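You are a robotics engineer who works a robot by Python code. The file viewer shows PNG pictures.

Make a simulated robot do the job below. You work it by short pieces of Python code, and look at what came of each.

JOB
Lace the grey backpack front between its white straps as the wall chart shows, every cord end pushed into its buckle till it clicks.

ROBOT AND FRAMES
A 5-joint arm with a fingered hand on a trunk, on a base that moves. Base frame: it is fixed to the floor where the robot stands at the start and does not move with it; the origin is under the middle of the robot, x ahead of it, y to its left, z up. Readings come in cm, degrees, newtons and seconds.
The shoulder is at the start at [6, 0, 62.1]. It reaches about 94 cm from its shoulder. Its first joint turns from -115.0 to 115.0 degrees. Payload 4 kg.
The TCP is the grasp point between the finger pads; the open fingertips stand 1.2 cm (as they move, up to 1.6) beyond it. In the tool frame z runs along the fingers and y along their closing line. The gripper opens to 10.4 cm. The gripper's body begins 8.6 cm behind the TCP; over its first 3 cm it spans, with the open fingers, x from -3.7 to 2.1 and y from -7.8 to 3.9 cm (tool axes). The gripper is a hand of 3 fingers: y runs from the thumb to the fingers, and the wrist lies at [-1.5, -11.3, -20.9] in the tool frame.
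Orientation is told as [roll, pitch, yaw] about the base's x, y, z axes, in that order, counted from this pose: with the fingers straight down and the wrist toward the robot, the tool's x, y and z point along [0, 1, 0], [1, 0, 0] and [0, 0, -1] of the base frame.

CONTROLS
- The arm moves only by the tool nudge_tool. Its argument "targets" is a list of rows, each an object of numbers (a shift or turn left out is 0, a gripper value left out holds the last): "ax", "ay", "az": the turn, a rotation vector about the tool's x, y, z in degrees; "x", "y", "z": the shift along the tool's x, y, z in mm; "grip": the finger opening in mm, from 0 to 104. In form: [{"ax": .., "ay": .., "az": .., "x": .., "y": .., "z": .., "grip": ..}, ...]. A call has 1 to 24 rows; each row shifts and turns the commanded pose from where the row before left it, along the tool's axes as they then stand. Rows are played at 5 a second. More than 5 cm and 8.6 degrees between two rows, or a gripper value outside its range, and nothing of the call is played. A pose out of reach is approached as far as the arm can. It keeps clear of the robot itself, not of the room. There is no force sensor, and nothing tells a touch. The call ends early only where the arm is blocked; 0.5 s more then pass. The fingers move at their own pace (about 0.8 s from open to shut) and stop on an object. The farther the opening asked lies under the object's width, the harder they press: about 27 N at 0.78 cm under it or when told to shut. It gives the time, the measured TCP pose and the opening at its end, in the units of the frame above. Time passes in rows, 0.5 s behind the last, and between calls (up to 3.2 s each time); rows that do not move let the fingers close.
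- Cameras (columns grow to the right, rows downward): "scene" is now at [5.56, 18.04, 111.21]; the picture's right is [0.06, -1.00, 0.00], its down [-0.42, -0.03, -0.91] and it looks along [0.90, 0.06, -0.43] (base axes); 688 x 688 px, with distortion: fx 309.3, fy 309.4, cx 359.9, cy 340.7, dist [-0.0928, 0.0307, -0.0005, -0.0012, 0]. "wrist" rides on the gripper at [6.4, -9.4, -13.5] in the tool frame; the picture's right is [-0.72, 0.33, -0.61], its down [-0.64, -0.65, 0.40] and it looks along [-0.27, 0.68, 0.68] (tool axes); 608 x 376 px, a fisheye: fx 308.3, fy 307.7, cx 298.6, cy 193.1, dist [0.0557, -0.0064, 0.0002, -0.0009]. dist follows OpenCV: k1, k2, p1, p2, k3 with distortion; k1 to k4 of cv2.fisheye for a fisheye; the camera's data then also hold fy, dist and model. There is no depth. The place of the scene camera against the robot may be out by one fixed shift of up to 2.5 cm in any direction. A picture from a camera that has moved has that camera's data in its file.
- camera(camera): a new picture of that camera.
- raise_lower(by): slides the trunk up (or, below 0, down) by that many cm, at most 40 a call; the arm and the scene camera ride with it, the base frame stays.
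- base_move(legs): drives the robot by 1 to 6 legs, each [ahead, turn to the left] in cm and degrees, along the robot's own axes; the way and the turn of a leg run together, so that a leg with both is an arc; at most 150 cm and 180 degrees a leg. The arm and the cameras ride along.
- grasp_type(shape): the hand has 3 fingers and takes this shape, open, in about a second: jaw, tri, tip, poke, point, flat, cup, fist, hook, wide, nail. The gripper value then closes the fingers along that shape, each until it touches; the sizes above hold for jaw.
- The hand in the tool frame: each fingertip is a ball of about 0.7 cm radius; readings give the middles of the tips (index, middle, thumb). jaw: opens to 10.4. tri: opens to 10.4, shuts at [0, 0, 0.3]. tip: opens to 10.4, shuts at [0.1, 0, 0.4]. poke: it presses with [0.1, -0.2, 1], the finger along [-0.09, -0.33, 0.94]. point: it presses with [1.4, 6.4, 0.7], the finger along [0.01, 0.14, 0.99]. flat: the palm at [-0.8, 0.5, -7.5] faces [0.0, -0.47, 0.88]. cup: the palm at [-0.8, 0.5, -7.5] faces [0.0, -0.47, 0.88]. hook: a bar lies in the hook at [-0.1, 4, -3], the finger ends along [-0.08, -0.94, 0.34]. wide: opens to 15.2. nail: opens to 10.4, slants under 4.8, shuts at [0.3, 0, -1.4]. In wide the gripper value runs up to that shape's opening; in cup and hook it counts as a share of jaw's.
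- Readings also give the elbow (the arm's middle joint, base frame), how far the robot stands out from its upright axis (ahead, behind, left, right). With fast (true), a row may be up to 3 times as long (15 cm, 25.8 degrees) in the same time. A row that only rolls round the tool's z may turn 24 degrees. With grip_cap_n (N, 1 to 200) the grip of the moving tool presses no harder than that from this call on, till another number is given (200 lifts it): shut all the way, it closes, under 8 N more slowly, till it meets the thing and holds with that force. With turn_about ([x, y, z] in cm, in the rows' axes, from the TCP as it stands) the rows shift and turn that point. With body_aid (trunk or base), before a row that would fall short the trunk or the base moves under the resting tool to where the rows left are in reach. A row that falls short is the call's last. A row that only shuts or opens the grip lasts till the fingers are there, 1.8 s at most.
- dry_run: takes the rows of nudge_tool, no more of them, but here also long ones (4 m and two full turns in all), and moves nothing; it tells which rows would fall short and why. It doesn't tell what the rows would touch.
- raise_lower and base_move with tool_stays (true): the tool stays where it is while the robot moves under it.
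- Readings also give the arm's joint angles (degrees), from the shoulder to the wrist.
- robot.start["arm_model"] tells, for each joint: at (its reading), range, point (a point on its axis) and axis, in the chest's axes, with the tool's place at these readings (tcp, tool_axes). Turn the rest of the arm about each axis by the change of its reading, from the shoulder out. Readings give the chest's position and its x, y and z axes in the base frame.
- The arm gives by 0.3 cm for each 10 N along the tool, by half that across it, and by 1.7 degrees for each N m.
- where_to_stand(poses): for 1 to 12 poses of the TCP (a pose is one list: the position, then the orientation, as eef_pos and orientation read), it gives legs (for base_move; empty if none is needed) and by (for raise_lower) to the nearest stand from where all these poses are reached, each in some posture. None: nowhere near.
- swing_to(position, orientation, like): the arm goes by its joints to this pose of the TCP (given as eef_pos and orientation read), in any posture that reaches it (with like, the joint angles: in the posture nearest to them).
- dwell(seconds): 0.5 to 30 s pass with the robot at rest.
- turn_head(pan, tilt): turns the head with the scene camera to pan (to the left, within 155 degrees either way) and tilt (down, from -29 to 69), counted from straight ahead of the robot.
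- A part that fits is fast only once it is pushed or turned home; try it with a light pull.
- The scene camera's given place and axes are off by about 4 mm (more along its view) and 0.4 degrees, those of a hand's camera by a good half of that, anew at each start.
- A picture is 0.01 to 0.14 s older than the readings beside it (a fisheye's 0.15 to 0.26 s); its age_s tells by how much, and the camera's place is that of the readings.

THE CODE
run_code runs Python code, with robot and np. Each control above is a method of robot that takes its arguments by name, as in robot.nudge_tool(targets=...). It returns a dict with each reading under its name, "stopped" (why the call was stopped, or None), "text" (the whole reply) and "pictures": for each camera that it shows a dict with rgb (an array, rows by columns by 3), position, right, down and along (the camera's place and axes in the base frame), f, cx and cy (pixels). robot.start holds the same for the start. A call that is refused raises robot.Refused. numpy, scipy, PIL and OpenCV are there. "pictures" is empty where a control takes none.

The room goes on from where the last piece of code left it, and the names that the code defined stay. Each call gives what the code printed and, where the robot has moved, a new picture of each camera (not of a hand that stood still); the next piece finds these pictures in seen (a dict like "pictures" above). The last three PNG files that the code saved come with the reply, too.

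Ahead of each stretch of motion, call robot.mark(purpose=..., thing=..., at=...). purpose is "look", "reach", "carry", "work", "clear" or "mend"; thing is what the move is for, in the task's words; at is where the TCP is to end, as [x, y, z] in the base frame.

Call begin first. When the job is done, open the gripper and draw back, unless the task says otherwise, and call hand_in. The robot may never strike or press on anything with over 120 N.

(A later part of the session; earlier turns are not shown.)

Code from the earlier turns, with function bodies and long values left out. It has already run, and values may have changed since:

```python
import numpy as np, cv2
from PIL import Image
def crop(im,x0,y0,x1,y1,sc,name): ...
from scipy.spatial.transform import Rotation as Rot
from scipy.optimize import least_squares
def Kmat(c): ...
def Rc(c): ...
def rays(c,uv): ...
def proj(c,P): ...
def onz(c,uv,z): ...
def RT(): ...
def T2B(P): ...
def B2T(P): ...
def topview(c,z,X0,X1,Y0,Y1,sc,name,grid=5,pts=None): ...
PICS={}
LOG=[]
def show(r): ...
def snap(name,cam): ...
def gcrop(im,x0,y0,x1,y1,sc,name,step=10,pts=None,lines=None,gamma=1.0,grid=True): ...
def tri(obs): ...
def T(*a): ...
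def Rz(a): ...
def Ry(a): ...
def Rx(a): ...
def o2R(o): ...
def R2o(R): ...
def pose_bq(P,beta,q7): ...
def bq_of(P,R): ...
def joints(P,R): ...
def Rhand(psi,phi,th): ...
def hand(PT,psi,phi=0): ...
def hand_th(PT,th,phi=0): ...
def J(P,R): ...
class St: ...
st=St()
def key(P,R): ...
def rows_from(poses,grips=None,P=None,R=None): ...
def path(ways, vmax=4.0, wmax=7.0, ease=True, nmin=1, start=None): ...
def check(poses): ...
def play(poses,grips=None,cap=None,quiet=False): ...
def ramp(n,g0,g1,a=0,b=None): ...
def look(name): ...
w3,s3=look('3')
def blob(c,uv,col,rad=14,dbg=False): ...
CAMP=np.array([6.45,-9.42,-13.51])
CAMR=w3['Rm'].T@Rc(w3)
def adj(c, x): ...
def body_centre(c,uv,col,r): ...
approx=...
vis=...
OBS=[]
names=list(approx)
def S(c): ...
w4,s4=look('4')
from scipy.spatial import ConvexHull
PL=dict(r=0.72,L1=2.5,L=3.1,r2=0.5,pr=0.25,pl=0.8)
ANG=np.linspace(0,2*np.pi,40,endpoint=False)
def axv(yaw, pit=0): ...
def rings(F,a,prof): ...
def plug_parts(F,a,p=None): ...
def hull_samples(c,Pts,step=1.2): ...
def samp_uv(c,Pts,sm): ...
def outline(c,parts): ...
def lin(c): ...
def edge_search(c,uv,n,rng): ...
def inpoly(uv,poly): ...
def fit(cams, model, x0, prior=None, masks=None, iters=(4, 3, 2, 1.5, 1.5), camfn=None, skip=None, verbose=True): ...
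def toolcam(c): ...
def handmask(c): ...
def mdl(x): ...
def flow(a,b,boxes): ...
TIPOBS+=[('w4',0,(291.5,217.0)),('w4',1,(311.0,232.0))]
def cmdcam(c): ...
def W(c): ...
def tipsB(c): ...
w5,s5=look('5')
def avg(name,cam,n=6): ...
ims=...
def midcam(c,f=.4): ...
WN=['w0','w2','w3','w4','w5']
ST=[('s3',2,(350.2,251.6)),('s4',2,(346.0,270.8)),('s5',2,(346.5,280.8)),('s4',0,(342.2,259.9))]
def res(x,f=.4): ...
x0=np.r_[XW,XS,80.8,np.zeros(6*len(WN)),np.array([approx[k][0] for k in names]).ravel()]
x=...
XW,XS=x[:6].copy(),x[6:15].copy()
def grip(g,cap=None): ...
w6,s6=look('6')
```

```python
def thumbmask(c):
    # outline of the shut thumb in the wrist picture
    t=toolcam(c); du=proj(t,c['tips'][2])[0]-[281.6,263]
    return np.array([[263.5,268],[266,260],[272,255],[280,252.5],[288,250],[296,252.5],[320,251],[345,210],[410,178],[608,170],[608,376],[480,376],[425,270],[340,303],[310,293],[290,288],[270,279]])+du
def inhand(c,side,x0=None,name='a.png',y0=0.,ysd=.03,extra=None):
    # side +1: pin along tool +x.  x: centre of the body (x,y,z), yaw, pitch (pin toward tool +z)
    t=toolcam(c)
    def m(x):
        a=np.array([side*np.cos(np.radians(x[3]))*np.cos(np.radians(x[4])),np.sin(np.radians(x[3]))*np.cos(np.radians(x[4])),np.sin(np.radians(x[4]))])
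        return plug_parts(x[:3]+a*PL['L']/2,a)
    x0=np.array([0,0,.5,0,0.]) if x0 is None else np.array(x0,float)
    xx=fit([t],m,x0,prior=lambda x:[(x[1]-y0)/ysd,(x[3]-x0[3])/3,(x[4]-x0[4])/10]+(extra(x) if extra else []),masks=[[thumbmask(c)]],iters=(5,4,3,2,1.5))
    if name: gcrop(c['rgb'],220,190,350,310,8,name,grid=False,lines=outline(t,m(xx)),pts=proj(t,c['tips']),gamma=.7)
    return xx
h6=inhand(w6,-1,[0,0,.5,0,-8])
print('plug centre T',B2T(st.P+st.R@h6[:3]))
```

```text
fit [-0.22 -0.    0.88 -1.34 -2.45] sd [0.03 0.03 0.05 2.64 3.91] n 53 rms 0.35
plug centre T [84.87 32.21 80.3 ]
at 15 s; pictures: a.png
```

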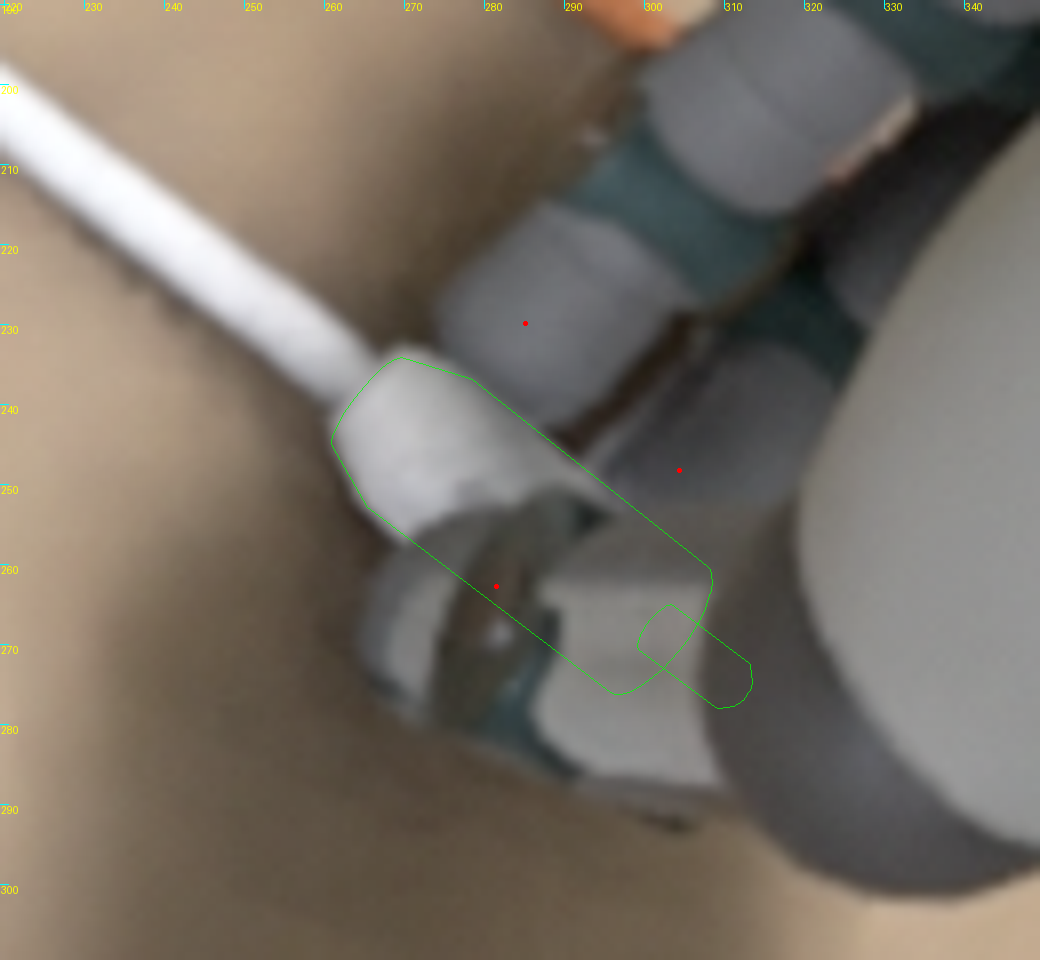

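```python
robot.mark(purpose='carry',thing='white cord',at=T2B((77.5,-6,84)).round(1).tolist())
Pa,Ra,_=hand_th((84.5,32.6,85),8,0); Pb,Rb,_=hand_th((81,27,100),4,-5)
ps=path([(Pa,Ra),(Pb,Rb)],vmax=3); r=play(ps)
w7,s7=look('7')
gcrop(s7['rgb'],260,190,420,320,6,'a.png',grid=False)
```

```text
t 17.7 stop None cmdT [ 81.  27. 100.] errT [-0.03 -0.04  0.06] errR [-0.03  0.1  -0.09] gap 0.0 tips [[0.59, 0.32, 0.4], [-1.25, -0.03, 0.19], [-0.18, -0.03, 0.2]] chz 96.02
at 18 s; pictures: scene, wrist, a.png
```

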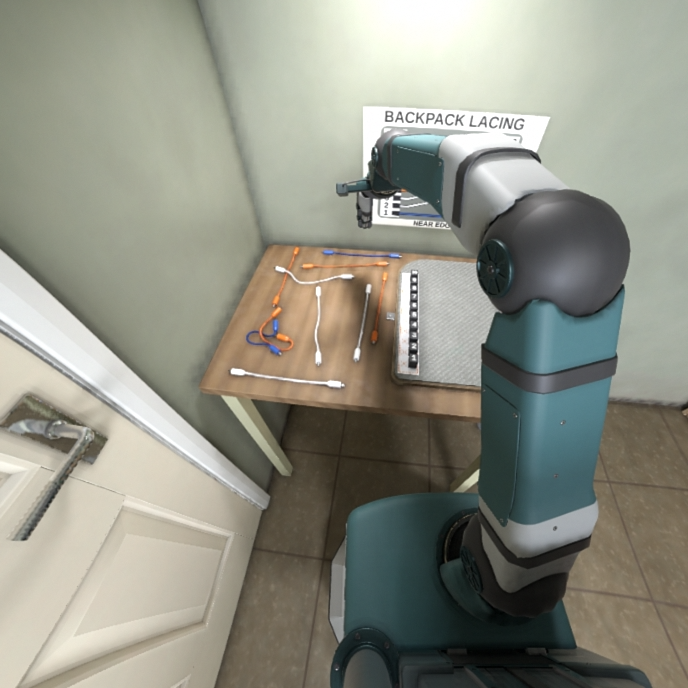

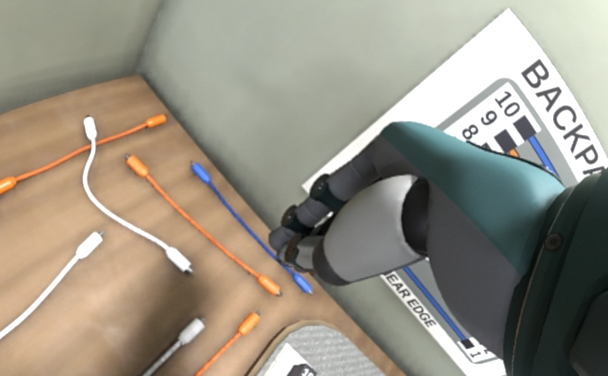

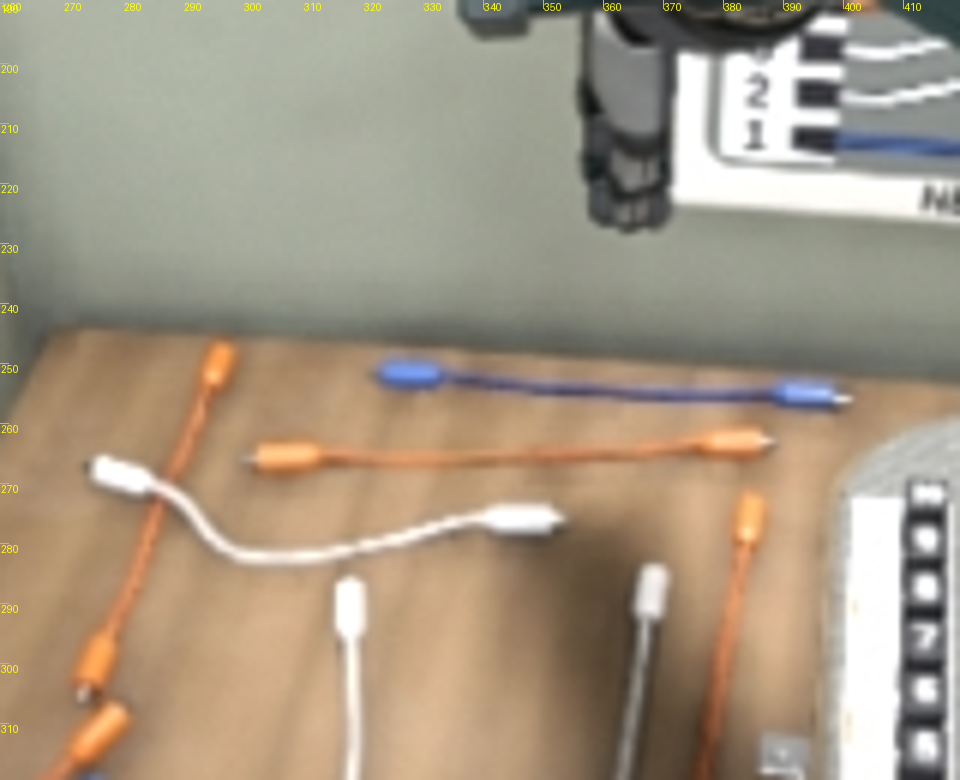

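```python
vis['w7']=['WcF','ObL','BaL','OcF','WbF','ObR']
for k,uv in zip(vis['w7'],[(90,244),(137,166),(201,173),(155,121),(191,331),(268,284)]):
    P=T2B([*approx[k][0],80.6]); r_=0.62*309/np.linalg.norm(P-w7['position']); b=body_centre(w7,uv,approx[k][1],r_); print(k,b,proj(W(w7),P)[0]); OBS.append(('w7',k,b))
WN=['w0','w2','w3','w4','w5','w7']
x0=np.r_[XW,XS,80.6,np.zeros(6*len(WN)),np.array([approx[k][0] for k in names]).ravel()]
for f in (0,.5):
    sol=least_squares(res,x0,loss='soft_l1',args=(f,)); x=sol.x; sd=np.sqrt(np.diag(np.linalg.inv(sol.jac.T@sol.jac)))
    print(f,'cost',sol.cost,'wrist',x[:6]); print('scene',x[6:15]); print('z',x[15],sd[15],'WdR',x[52:54]); NZ=x[16:52].reshape(-1,6); print(NZ[2:])
r=robot.dry_run(targets=[{'x':0}]); print(r['text'], st.P+w7['tips']@st.R.T)
# plug in the new picture
def plugfit(cs,X,Y,yaw,z,name='a.png',free_z=0,pit=0,pitsd=0.01,masks=None,cams=None,sc=8,half=55,iters=(5,4,3,2,1.5)):
    # X,Y: centre of the body (table frame); yaw: where the pin points
    cams=cams or [W(c) if c['model']=='fisheye' else S(c) for c in cs]
    masks=masks or [handmask(c) if c['model']=='fisheye' else [] for c in cs]
    m=lambda x:plug_parts(T2B([x[0],x[1],x[3]])+axv(x[2],x[4])*PL['L']/2,axv(x[2],x[4]))
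    xx=fit(cams,m,[X,Y,yaw,z,pit],prior=lambda x:[(x[3]-z)/(free_z or .002),(x[4]-pit)/pitsd],masks=masks,iters=iters)
    if name:
        ims=[]
        for c in cams:
            u,v=proj(c,T2B([xx[0],xx[1],xx[3]]))[0].astype(int); H,Wd=c['rgb'].shape[:2]; u=np.clip(u,half,Wd-half); v=np.clip(v,half,H-half)
            ims.append(np.array(gcrop(c['rgb'],u-half,v-half,u+half,v+half,sc if len(cams)==1 else 5,None,grid=False,lines=outline(c,m(xx)),gamma=.8)))
        Image.fromarray(np.hstack(ims)).save(name)
    return xx
print(B2T(onz(W(w7),[(179,260),(190,271)],80.5)))
pf=plugfit([w7],84.8,32.4,-90,80.5)
```

```text
WcF [ 88.62 245.12] [ 88.35 245.8 ]
ObL [138.23 166.34] [137.57 166.87]
BaL [201.53 173.  ] [201.13 173.67]
OcF [157.67 119.7 ] [156.89 120.64]
WbF [191.58 331.19] [190.68 330.87]
ObR [267.73 283.51] [265.22 282.78]
0 cost 49.11201760408765 wrist [-0.14  0.19 -0.42 -0.07  0.07 -0.08]
scene [-0.02  0.09  0.2  -0.04 -0.18  0.08  1.27  0.64 -0.9 ]
z 80.65000177509378 0.1957996300675096 WdR [84.73 32.34]
[[-0.    0.03 -0.02 -0.03 -0.    0.  ]
 [ 0.03 -0.02  0.04 -0.03  0.02  0.02]
 [ 0.12 -0.16 -0.15  0.15  0.01  0.  ]
 [-0.04  0.02  0.03 -0.02 -0.03 -0.01]]
0.5 cost 48.49408352161154 wrist [-0.15  0.2  -0.5  -0.01  0.1  -0.07]
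scene [-0.02  0.09  0.24 -0.02 -0.2   0.09  1.19  0.63 -0.78]
z 80.78878905166177 0.19964930310489795 WdR [84.64 32.33]
[[-0.02 -0.01 -0.02  0.01 -0.01  0.01]
 [ 0.02  0.02  0.05 -0.06  0.02  0.02]
 [ 0.14 -0.06 -0.13  0.09  0.01  0.  ]
 [-0.04  0.    0.02  0.01 -0.03 -0.  ]]
every row is in reach
fingertips at the last pose, as now bent (base frame): [[83.6, 17.9, 99.9], [84.1, 16.3, 99.8], [84.0, 17.2, 100.1]] [[83.85 18.03 99.67]
 [83.78 16.15 99.72]
 [83.61 17.2  99.79]]
[[84.79 32.03 80.5 ]
 [84.94 30.27 80.5 ]]
fit [ 84.83  32.3  -83.85  80.5   -0.  ] sd [0.02 0.04 0.92 0.   0.01] n 71 rms 0.27
at 20 s; pictures: scene, wrist, a.png
```

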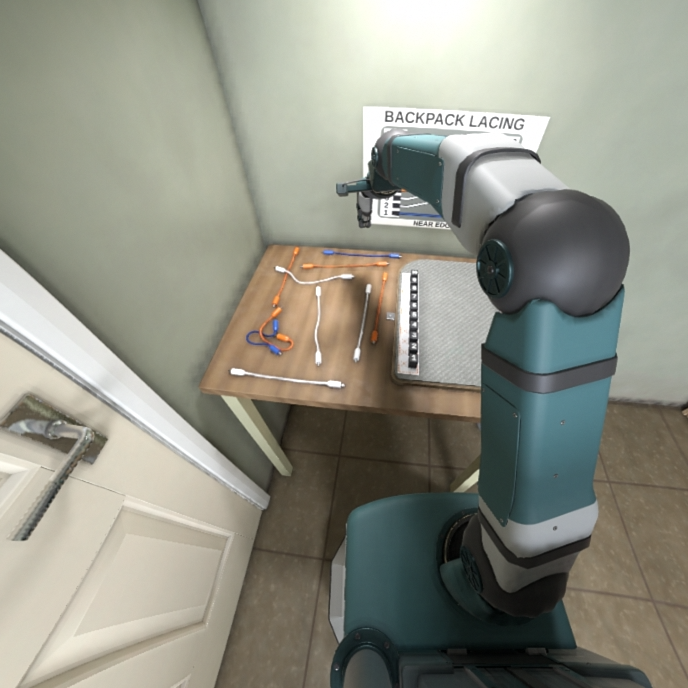

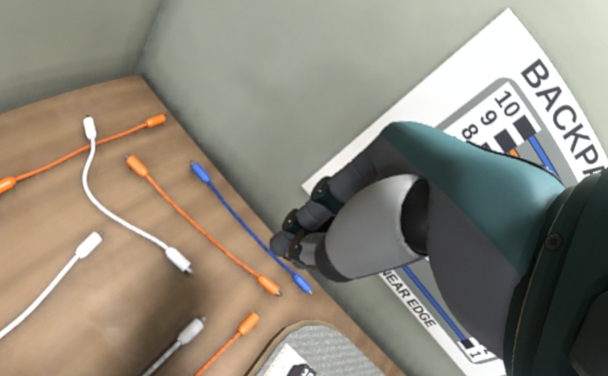

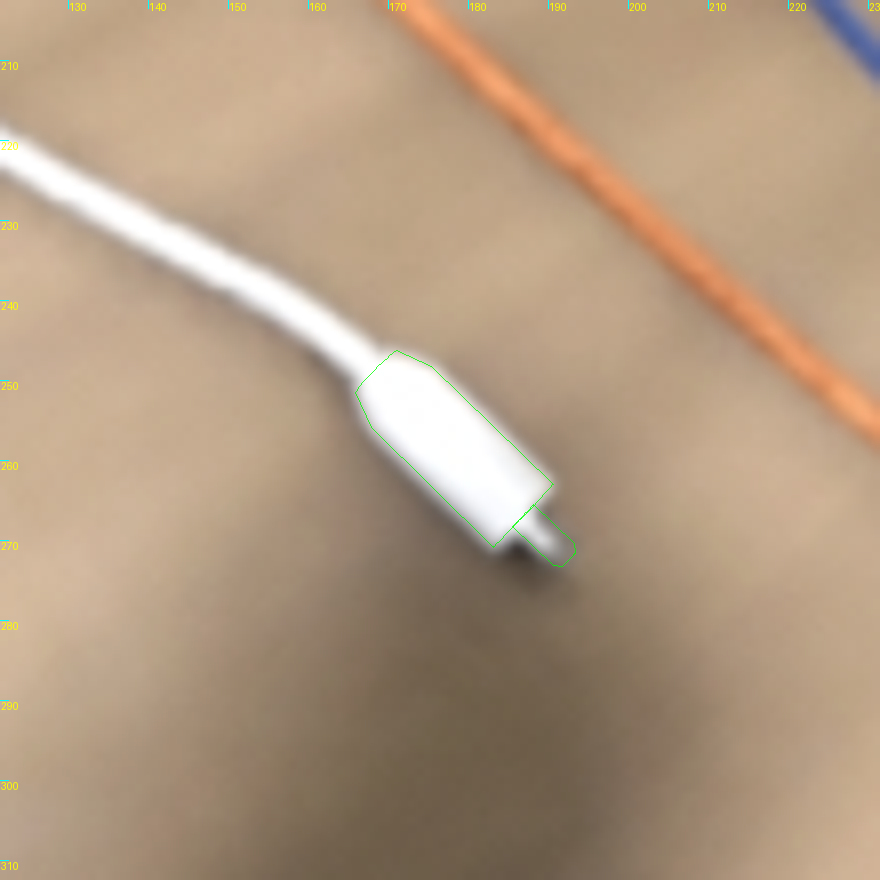

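```python
sol=least_squares(res,x0,loss='soft_l1',args=(0,)); x=sol.x; XW,XS=x[:6].copy(),x[6:15].copy()
for k,p in zip(names,x[52:].reshape(-1,2)): approx[k]=(tuple(p),approx[k][1])
robot.mark(purpose='mend',thing='white cord, right end (slid out; grip anew)',at=T2B((84.8,32.3,81)).round(1).tolist())
r=robot.grasp_type(shape='nail'); print(r['text'])
P,R,psi=hand_th((84.8,32.3,84.5),10,0); print(psi)
ps=path([(P,R)],vmax=3.5); r=play(ps,ramp(len(ps),104,26,0,len(ps)-1))
w8,s8=look('8')
gcrop(w8['rgb'],220,170,380,320,7,'a.png',grid=False,pts=proj(W(w8),tipsB(w8)),gamma=.6)
```

```text
time_s: 20.4
eef_pos: [83.57, 17.33, 100.04]
orientation: [4.0, -4.9, 8.8]
finger_gap: 9.51
shape: nail
fingertips: [[0.21, 5.23, 0.4], [-0.82, -0.49, -4.44], [-0.16, -5.53, 0.31]]
joint angles: [-13.6, 24.5, 0.0, 80.4, 0.0, 33.0, 6.0]
elbow: [36.82, 4.17, 125.31]
trunk travel left (down, up): [-47.4, 51.6]
robot x, y, heading: [14.05, 0.08, 0.2]
stands out: [76.0, 28.6, 32.6, 32.6]
chest position: [13.82, 0.01, 96.02]
chest axes: [[1.0, -0.0001, 0.0], [0.0001, 1.0, -0.0001], [0.0, 0.0001, 1.0]]
head pan, tilt: [0.0, 51.9]
9.841191449955058
t 22.2 stop None cmdT [84.8 32.3 84.5] errT [0.   0.15 0.13] errR [-0.08 -0.12  0.06] gap 2.95 tips [[0.25, 2.07, -1.27], [-0.94, -0.27, -4.76], [0.24, -2.42, -1.47]] chz 96.02
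at 22 s; pictures: scene, wrist, a.png
```

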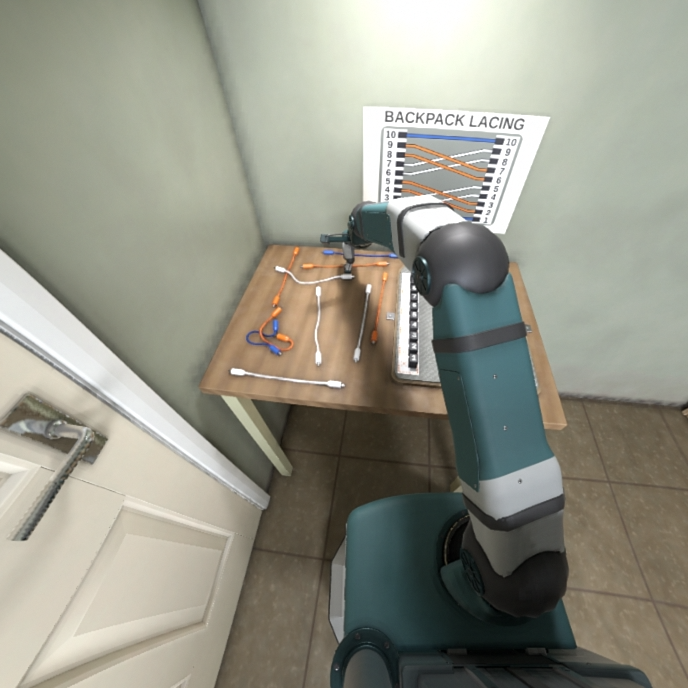

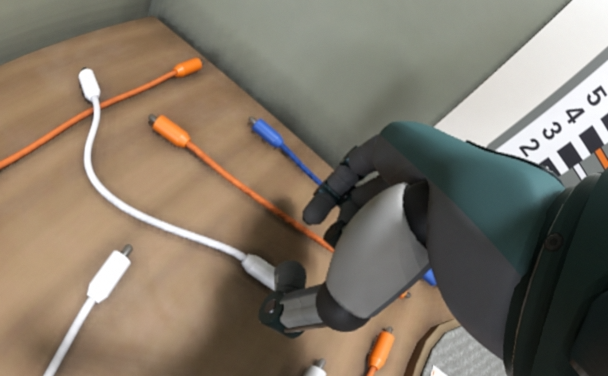

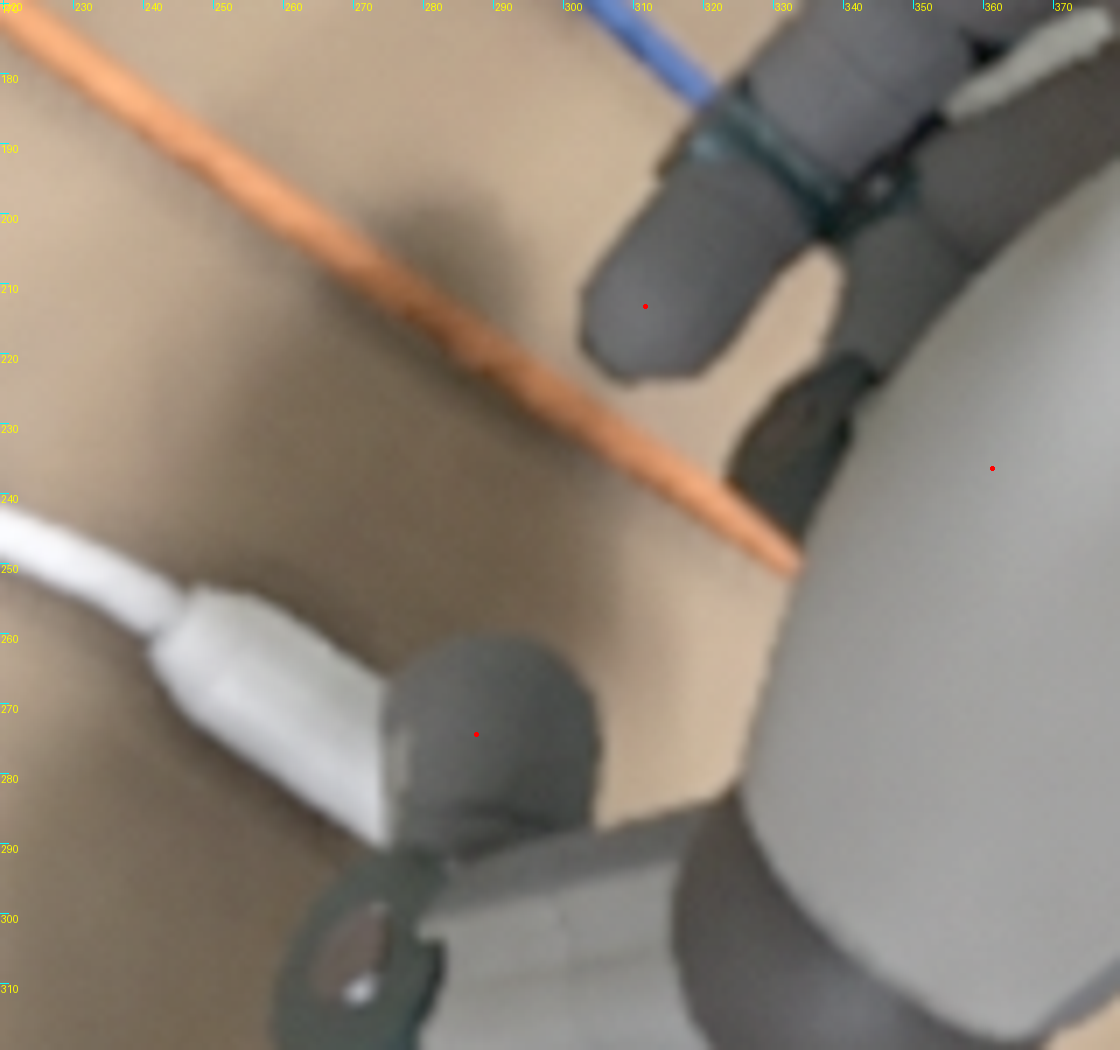

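```python
Q=np.array([0.26,-0.12,-1.38])
def pin_pose(PT,psi=None,th=None,phi=0,q=None):
    # pose that puts tool point q at table-frame point PT
    q=Q if q is None else np.array(q,float); PT=np.array(PT,float); t=PT.copy()
    for _ in range(6):
        P,R,o=hand(t,psi,phi) if th is None else hand_th(t,th,phi)
        t=PT-B2T(R@q)
    P,R,o=hand(t,psi,phi) if th is None else hand_th(t,th,phi)
    return P,R,o
def pinchT(): return B2T(st.P+st.R@Q)
pf=plugfit([w7,w8],84.8,32.3,-84,80.65,name=None,masks=[handmask(w7),[np.array([[272,262],[310,255],[330,330],[255,330],[258,300],[272,288]])]])
P,R,psi=pin_pose((pf[0],pf[1],80.65),th=10); print(psi)
ps=path([(P,R)],vmax=2); r=play(ps,ramp(len(ps),26,22,0,1))
w9,s9=look('9')
gcrop(w9['rgb'],220,170,380,320,7,'a.png',grid=False,pts=proj(W(w9),tipsB(w9)),gamma=.6)
```

```text
fit [ 84.69  32.28 -81.08  80.65   0.  ] sd [0.01 0.02 0.75 0.   0.01] n 135 rms 0.45
9.825069432799948
t 23.5 stop None cmdT [84.81 32.28 79.25] errT [ 0.05 -0.09  0.14] errR [-0.08 -0.12  0.07] gap 2.18 tips [[0.29, 1.88, -1.44], [-0.96, -0.4, -4.69], [0.23, -1.91, -1.47]] chz 96.02
at 23 s; pictures: scene, wrist, a.png
```

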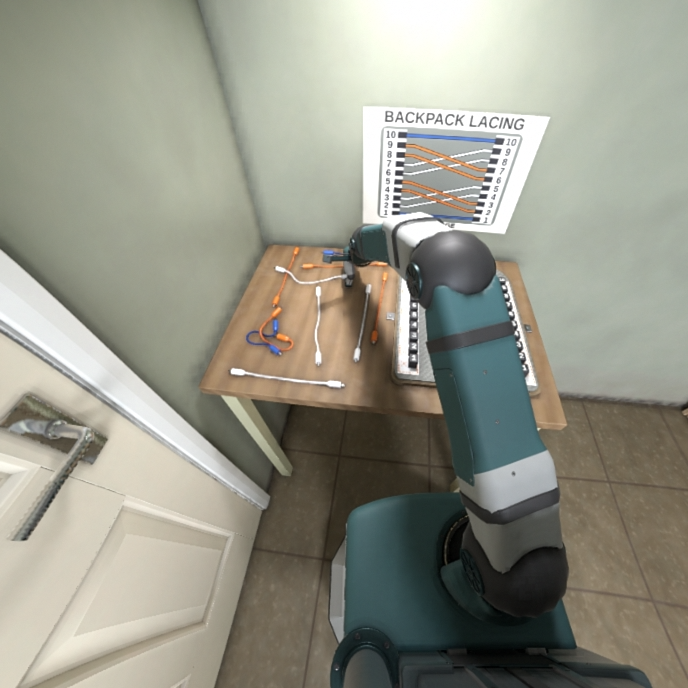

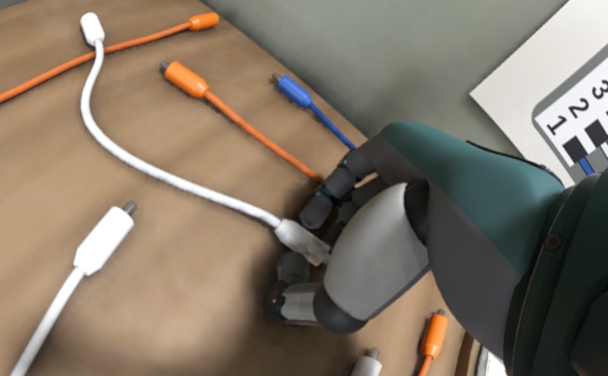

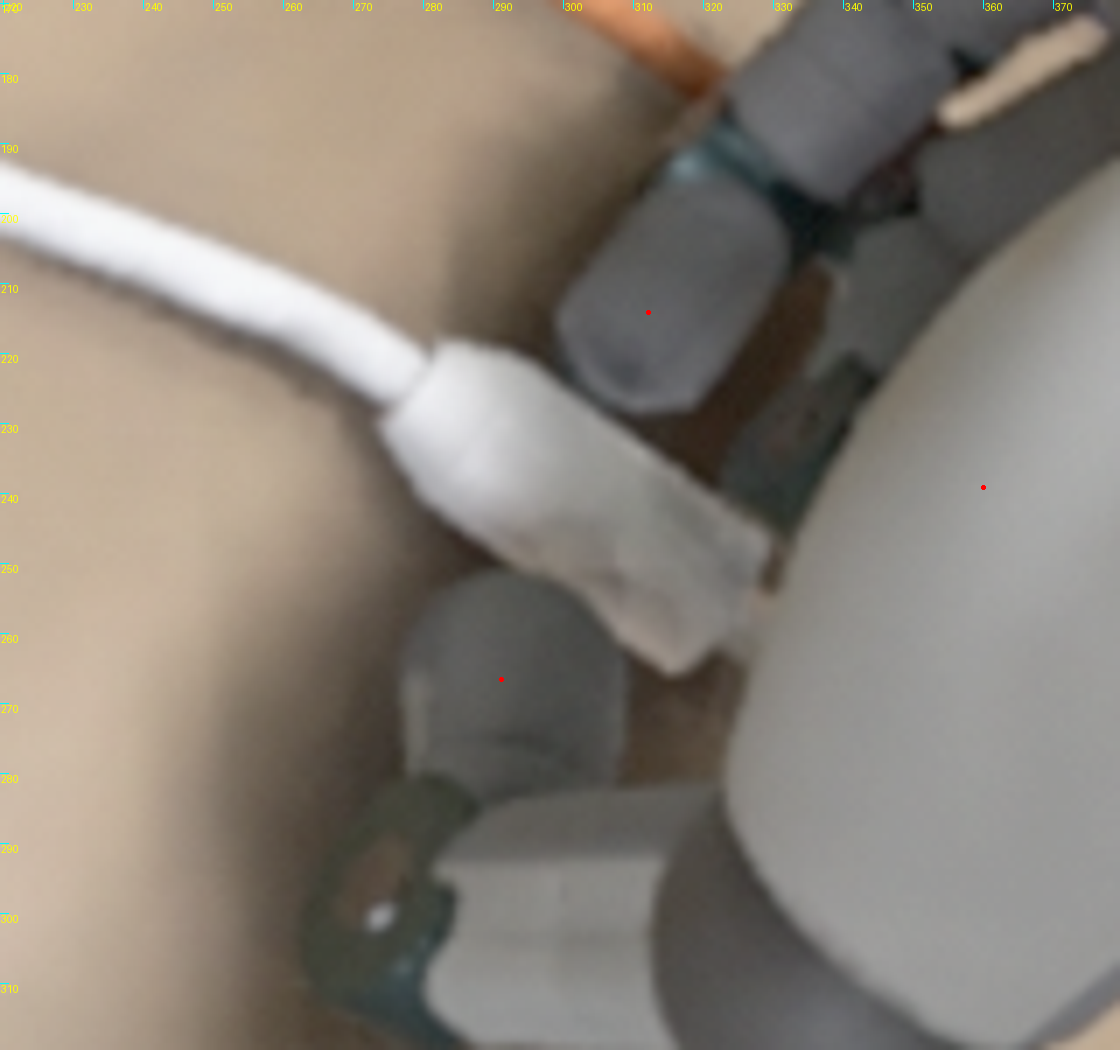

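```python
def handmask(c):
    t=toolcam(c); u=proj(t,c['tips']); circ=np.c_[np.cos(ANG),np.sin(ANG)]
    def hl(p): p=np.vstack(p); return p[ConvexHull(p).vertices]
    th_=u[2]+[2,0]; k=(th_[1]-266)/8
    return [hl([th_+15.5*circ,th_+[-2,22]+15*circ]), hl([th_+[-14,32]+17*circ,[[340,305]]+26*circ]),
            hl([[[321,285],[332,248],[348,222],[375,195],[410,180],[608,170],[608,376],[480,376],[425,275],[350,333],[325,325]]]),
            hl([u[0]+12.5*circ,u[0]+[12,-17]+13*circ,[[345,175]]+18*circ]), hl([[[333,233]]+10*circ,[[365,200]]+16*circ]),
            hl([[[340,152],[390,121],[560,170],[608,170],[608,376],[500,376],[400,200]]])]
pf=plugfit([w9],84.7,32.3,-82,80.65,name=None); pf=plugfit([w7,w8,w9],84.7,32.3,-82,80.65,free_z=1,name='a.png')
P,R,psi=pin_pose((84.75,32.28,80.35),th=10)
r=play([(P,R)])
w10,s10=look('10')
print(flow(w9,w10,[(186,80),(294,91),(205,21),(432,338),(128,210)]), proj(W(w10),T2B([88.2,44.3,80.65]))-proj(W(w9),T2B([88.2,44.3,80.65])))
```

```text
fit [ 84.73  32.27 -81.87  80.65   0.  ] sd [0.01 0.01 0.62 0.   0.01] n 109 rms 0.42
fit [ 84.58  32.31 -81.72  80.82  -0.  ] sd [0.03 0.01 0.47 0.04 0.01] n 246 rms 0.46
t 24.2 stop None cmdT [84.87 32.28 78.95] errT [ 0.03 -0.1   0.4 ] errR [-0.06 -0.21  0.09] gap 2.18 tips [[0.29, 1.88, -1.44], [-0.96, -0.4, -4.69], [0.23, -1.91, -1.47]] chz 96.02
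[[-0.67 -0.06]
 [ 0.31  0.31]
 [-0.08 -0.15]
 [ 0.68  1.11]
 [-0.51  0.48]] [[ 0.47 -3.14]]
at 24 s; pictures: scene, wrist, a.png
```

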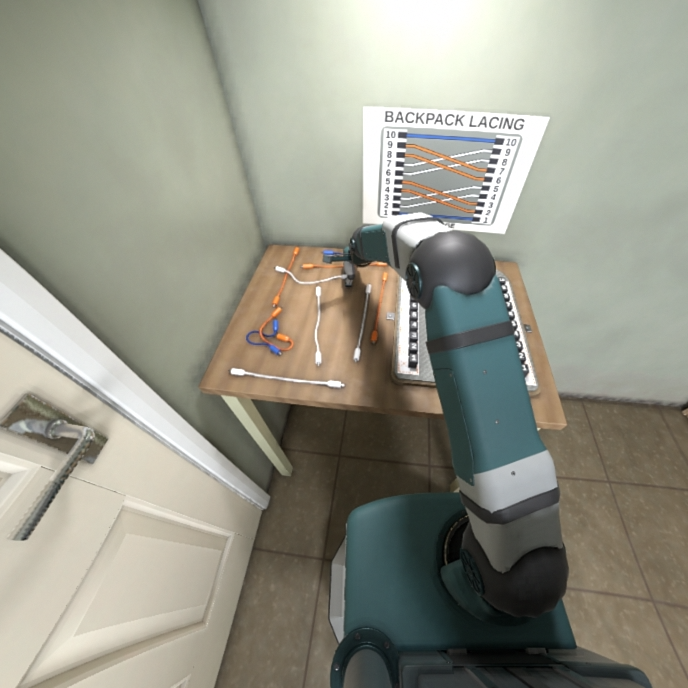

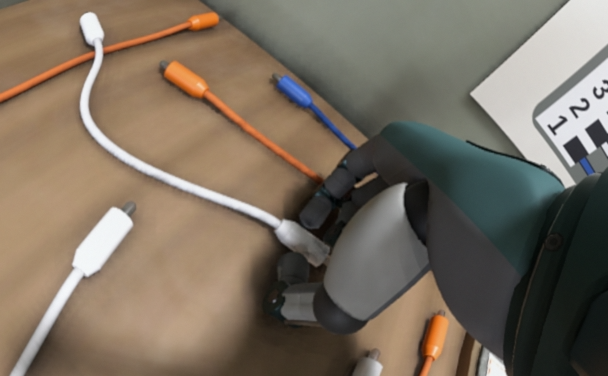

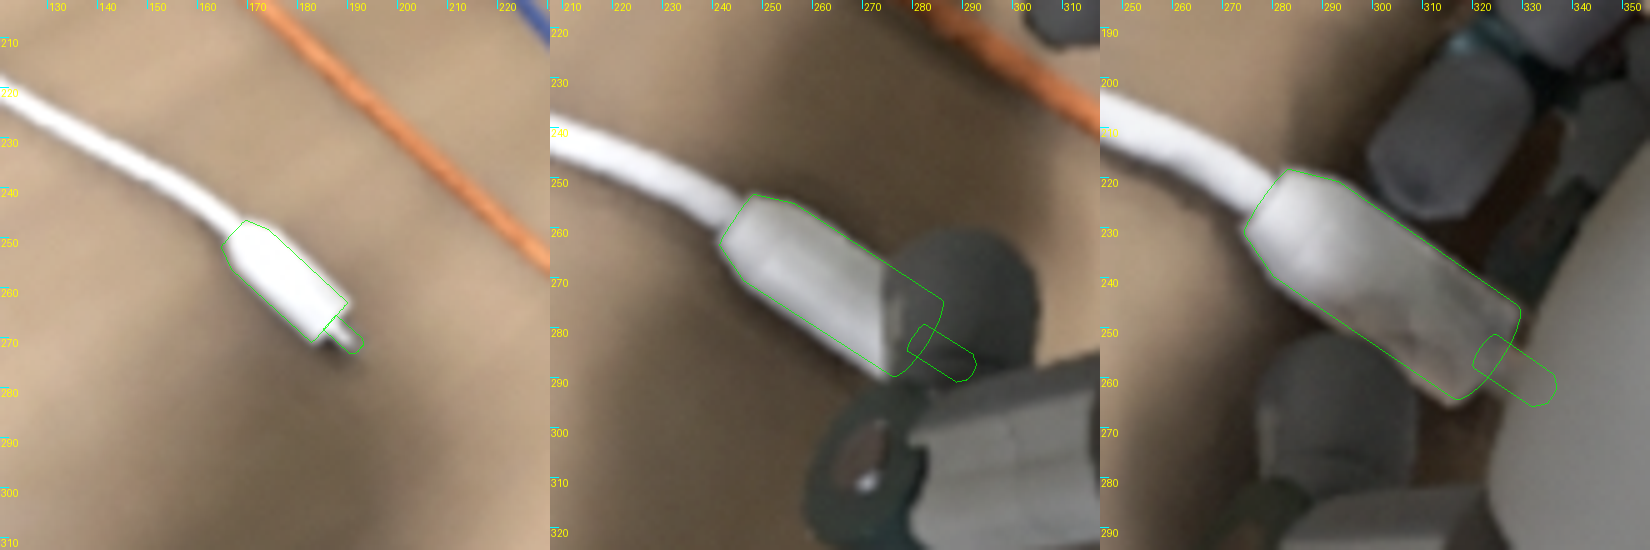

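```python
P,R,psi=pin_pose((84.72,32.28,80.57),th=10)
r=play([(P,R),(P,R)],[None,0],cap=12)
w11,s11=look('11')
robot.mark(purpose='carry',thing='white cord',at=T2B((77.5,-6,82)).round(1).tolist())
P,R,psi=pin_pose((84.6,32.5,83),th=10)
r=play(path([(P,R)],vmax=.9,ease=False))
w12,s12=look('12')
Image.fromarray(np.hstack([np.array(gcrop(c['rgb'],260,190,350,290,7,None,grid=False,pts=proj(W(c),tipsB(c)),gamma=.6)) for c in (w11,w12)])).save('a.png')
```

```text
t 25.1 stop None cmdT [84.84 32.28 79.17] errT [ 0.07 -0.1   0.23] errR [-0.06 -0.21  0.08] gap 1.08 tips [[0.3, 1.13, -1.34], [-0.96, -0.4, -4.69], [0.17, -1.41, -1.45]] chz 96.02
t 26.2 stop None cmdT [84.72 32.5  81.6 ] errT [ 0.03 -0.15  0.07] errR [ 0.02 -0.1  -0.02] gap 0.67 tips [[0.33, 1.06, -1.34], [-0.86, -0.4, -5.65], [0.26, -1.27, -1.63]] chz 96.01
at 26 s; pictures: scene, wrist, a.png
```

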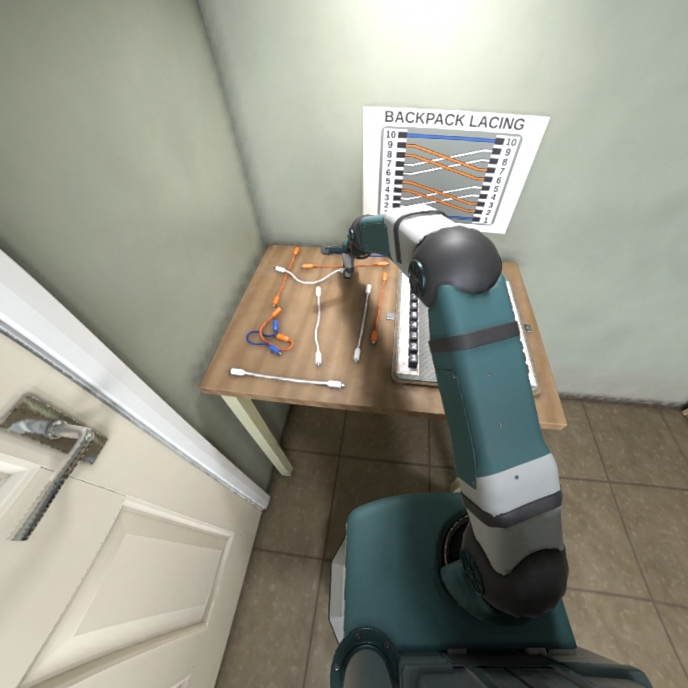

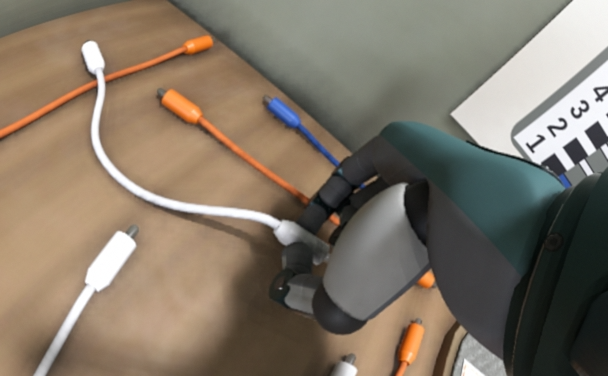

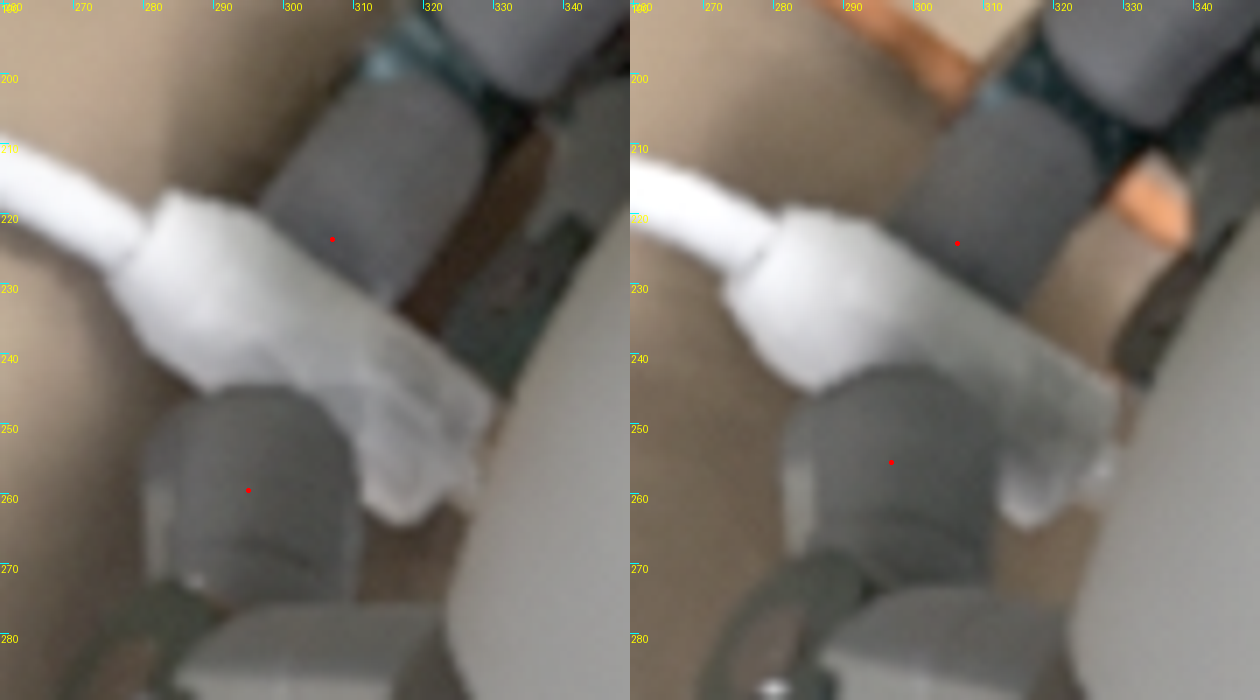

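```python
def heldmask(c):
    t=toolcam(c); u=proj(t,c['tips']); circ=np.c_[np.cos(ANG),np.sin(ANG)]
    def hl(p): p=np.vstack(p); return p[ConvexHull(p).vertices]
    th_=u[2]+[1,1.5]
    return [hl([th_+15*circ,th_+[-2,22]+15*circ]),hl([[[321,285],[326,262],[332,246],[348,222],[375,195],[410,180],[608,170],[608,376],[480,376],[425,275],[350,333],[325,325]]])]
def inhand(c,side,x0=None,name='a.png',y0=None,ysd=.05,yawsd=4,pitsd=12,zsd=.3):
    t=toolcam(c); mid=(c['tips'][0]+c['tips'][2])/2
    def m(x):
        a=hax(side,x); return plug_parts(x[:3]+a*PL['L']/2,a)
    x0=np.array([0.25,-.05,-1.25,0,0.]) if x0 is None else np.array(x0,float)
    y0=mid[1]+.05 if y0 is None else y0
    xx=fit([t],m,x0,prior=lambda x:[(x[1]-y0)/ysd,(x[2]-x0[2])/zsd,(x[3]-x0[3])/yawsd,(x[4]-x0[4])/pitsd],masks=[heldmask(c)],iters=(5,4,3,2,1.5))
    if name: gcrop(c['rgb'],250,190,360,290,8,name,grid=False,lines=outline(t,m(xx)),pts=proj(t,c['tips']),gamma=.7)
    return xx
def hax(side,x): return np.array([side*np.cos(np.radians(x[3]))*np.cos(np.radians(x[4])),np.sin(np.radians(x[3]))*np.cos(np.radians(x[4])),np.sin(np.radians(x[4]))])
w13,s13=look('13')
print('expected',w9['Rc'].T@(T2B([84.8,32.27,80.52])-w9['Pc']),w9['Rc'].T@axv(-81.9))
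for c,n in((w11,'a.png'),(w12,'b.png'),(w13,'c.png')): h=inhand(c,-1,[.25,-.05,-1.25,0,-10],name=n)
```

```text
expected [ 0.21 -0.01 -1.26] [-0.98 -0.03 -0.17]
fit [ 0.32 -0.13 -1.52 -1.38 -8.84] sd [0.03 0.04 0.05 2.68 3.35] n 92 rms 0.36
fit [  0.28  -0.11  -1.37   0.25 -12.4 ] sd [0.03 0.04 0.05 2.68 3.5 ] n 96 rms 0.39
fit [  0.28  -0.11  -1.37   0.12 -12.65] sd [0.03 0.04 0.05 2.64 3.43] n 94 rms 0.39
at 26 s; pictures: a.png, b.png, c.png
```

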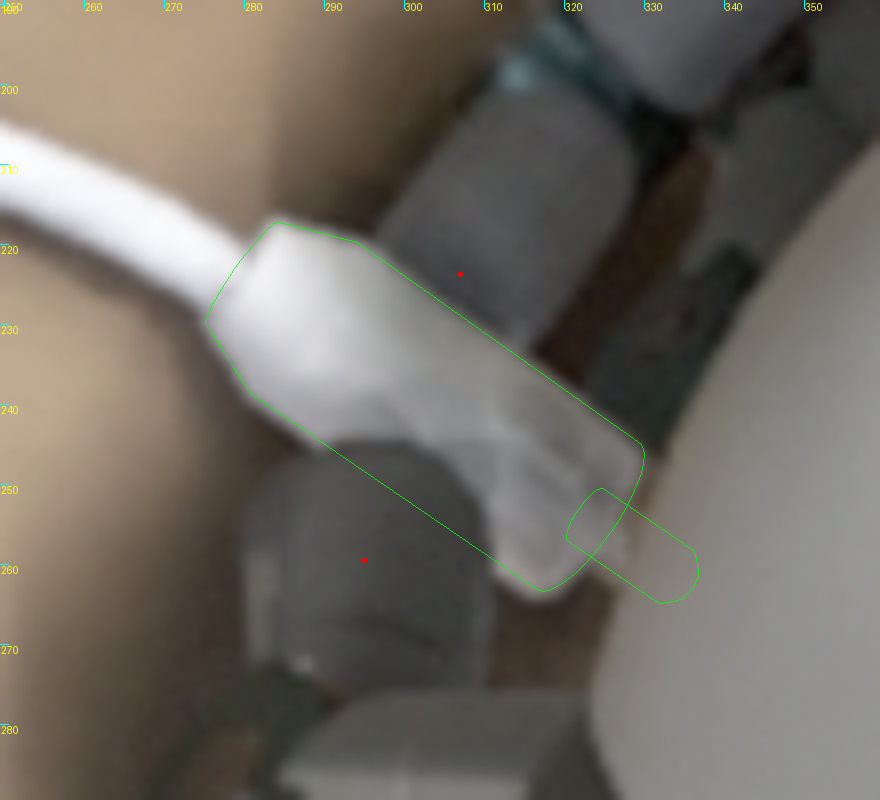

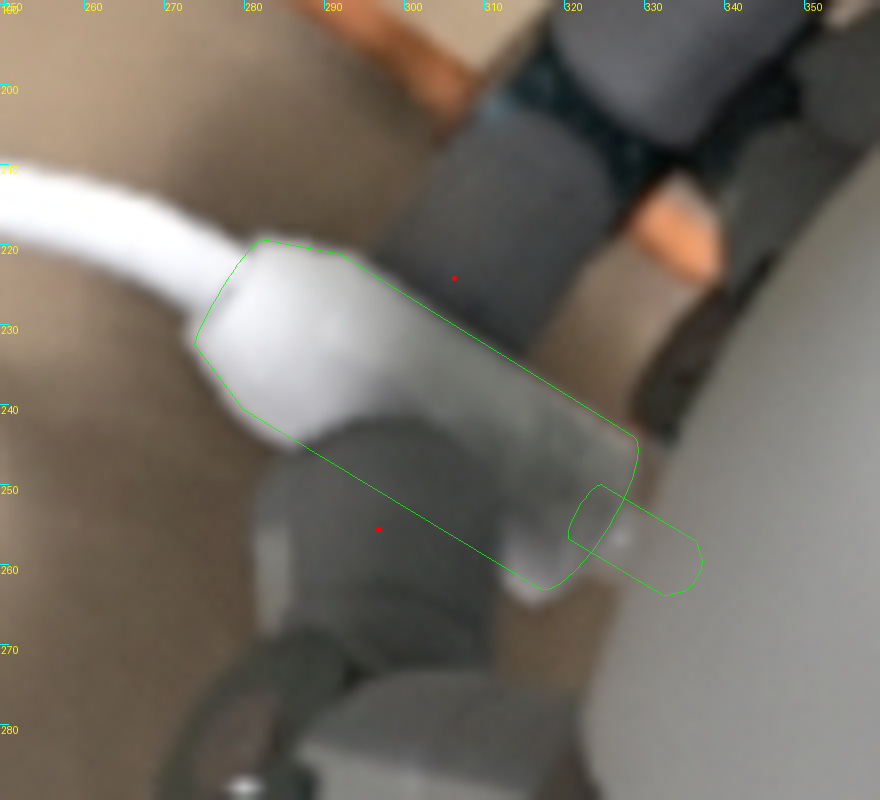

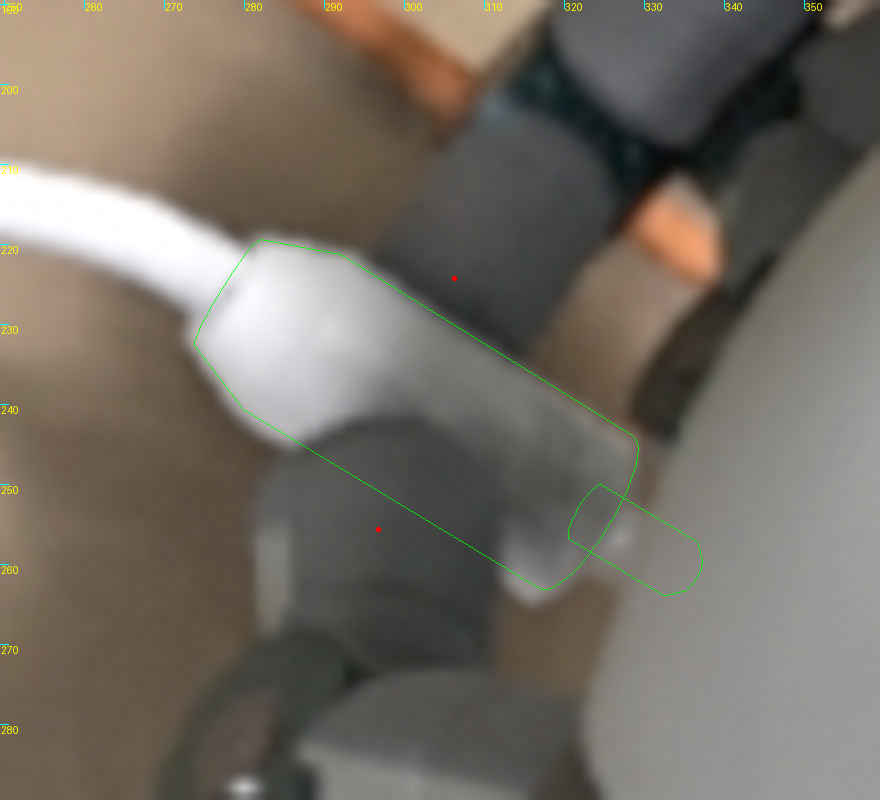

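```python
Pa,Ra,_=pin_pose((83.5,33.5,95),th=8); Pb,Rb,_=pin_pose((79,27,108),th=4,phi=-3)
ps=path([(Pa,Ra),(Pb,Rb)],vmax=3); r=play(ps)
w14,s14=look('14')
gcrop(s14['rgb'],280,160,440,320,6,'a.png',grid=False)
h=inhand(w14,-1,[.25,-.05,-1.25,0,-10],name='b.png')
```

```text
t 28.9 stop None cmdT [ 79.23  26.9  106.61] errT [-0.   -0.02  0.01] errR [ 0.12 -0.07 -0.14] gap 0.64 tips [[0.53, 0.93, -1.26], [-0.89, -0.28, -5.7], [0.25, -1.31, -1.4]] chz 96.01
fit [  0.3   -0.15  -1.32   3.94 -10.75] sd [0.03 0.04 0.05 2.69 3.63] n 95 rms 0.37
at 29 s; pictures: scene, wrist, a.png, b.png
```

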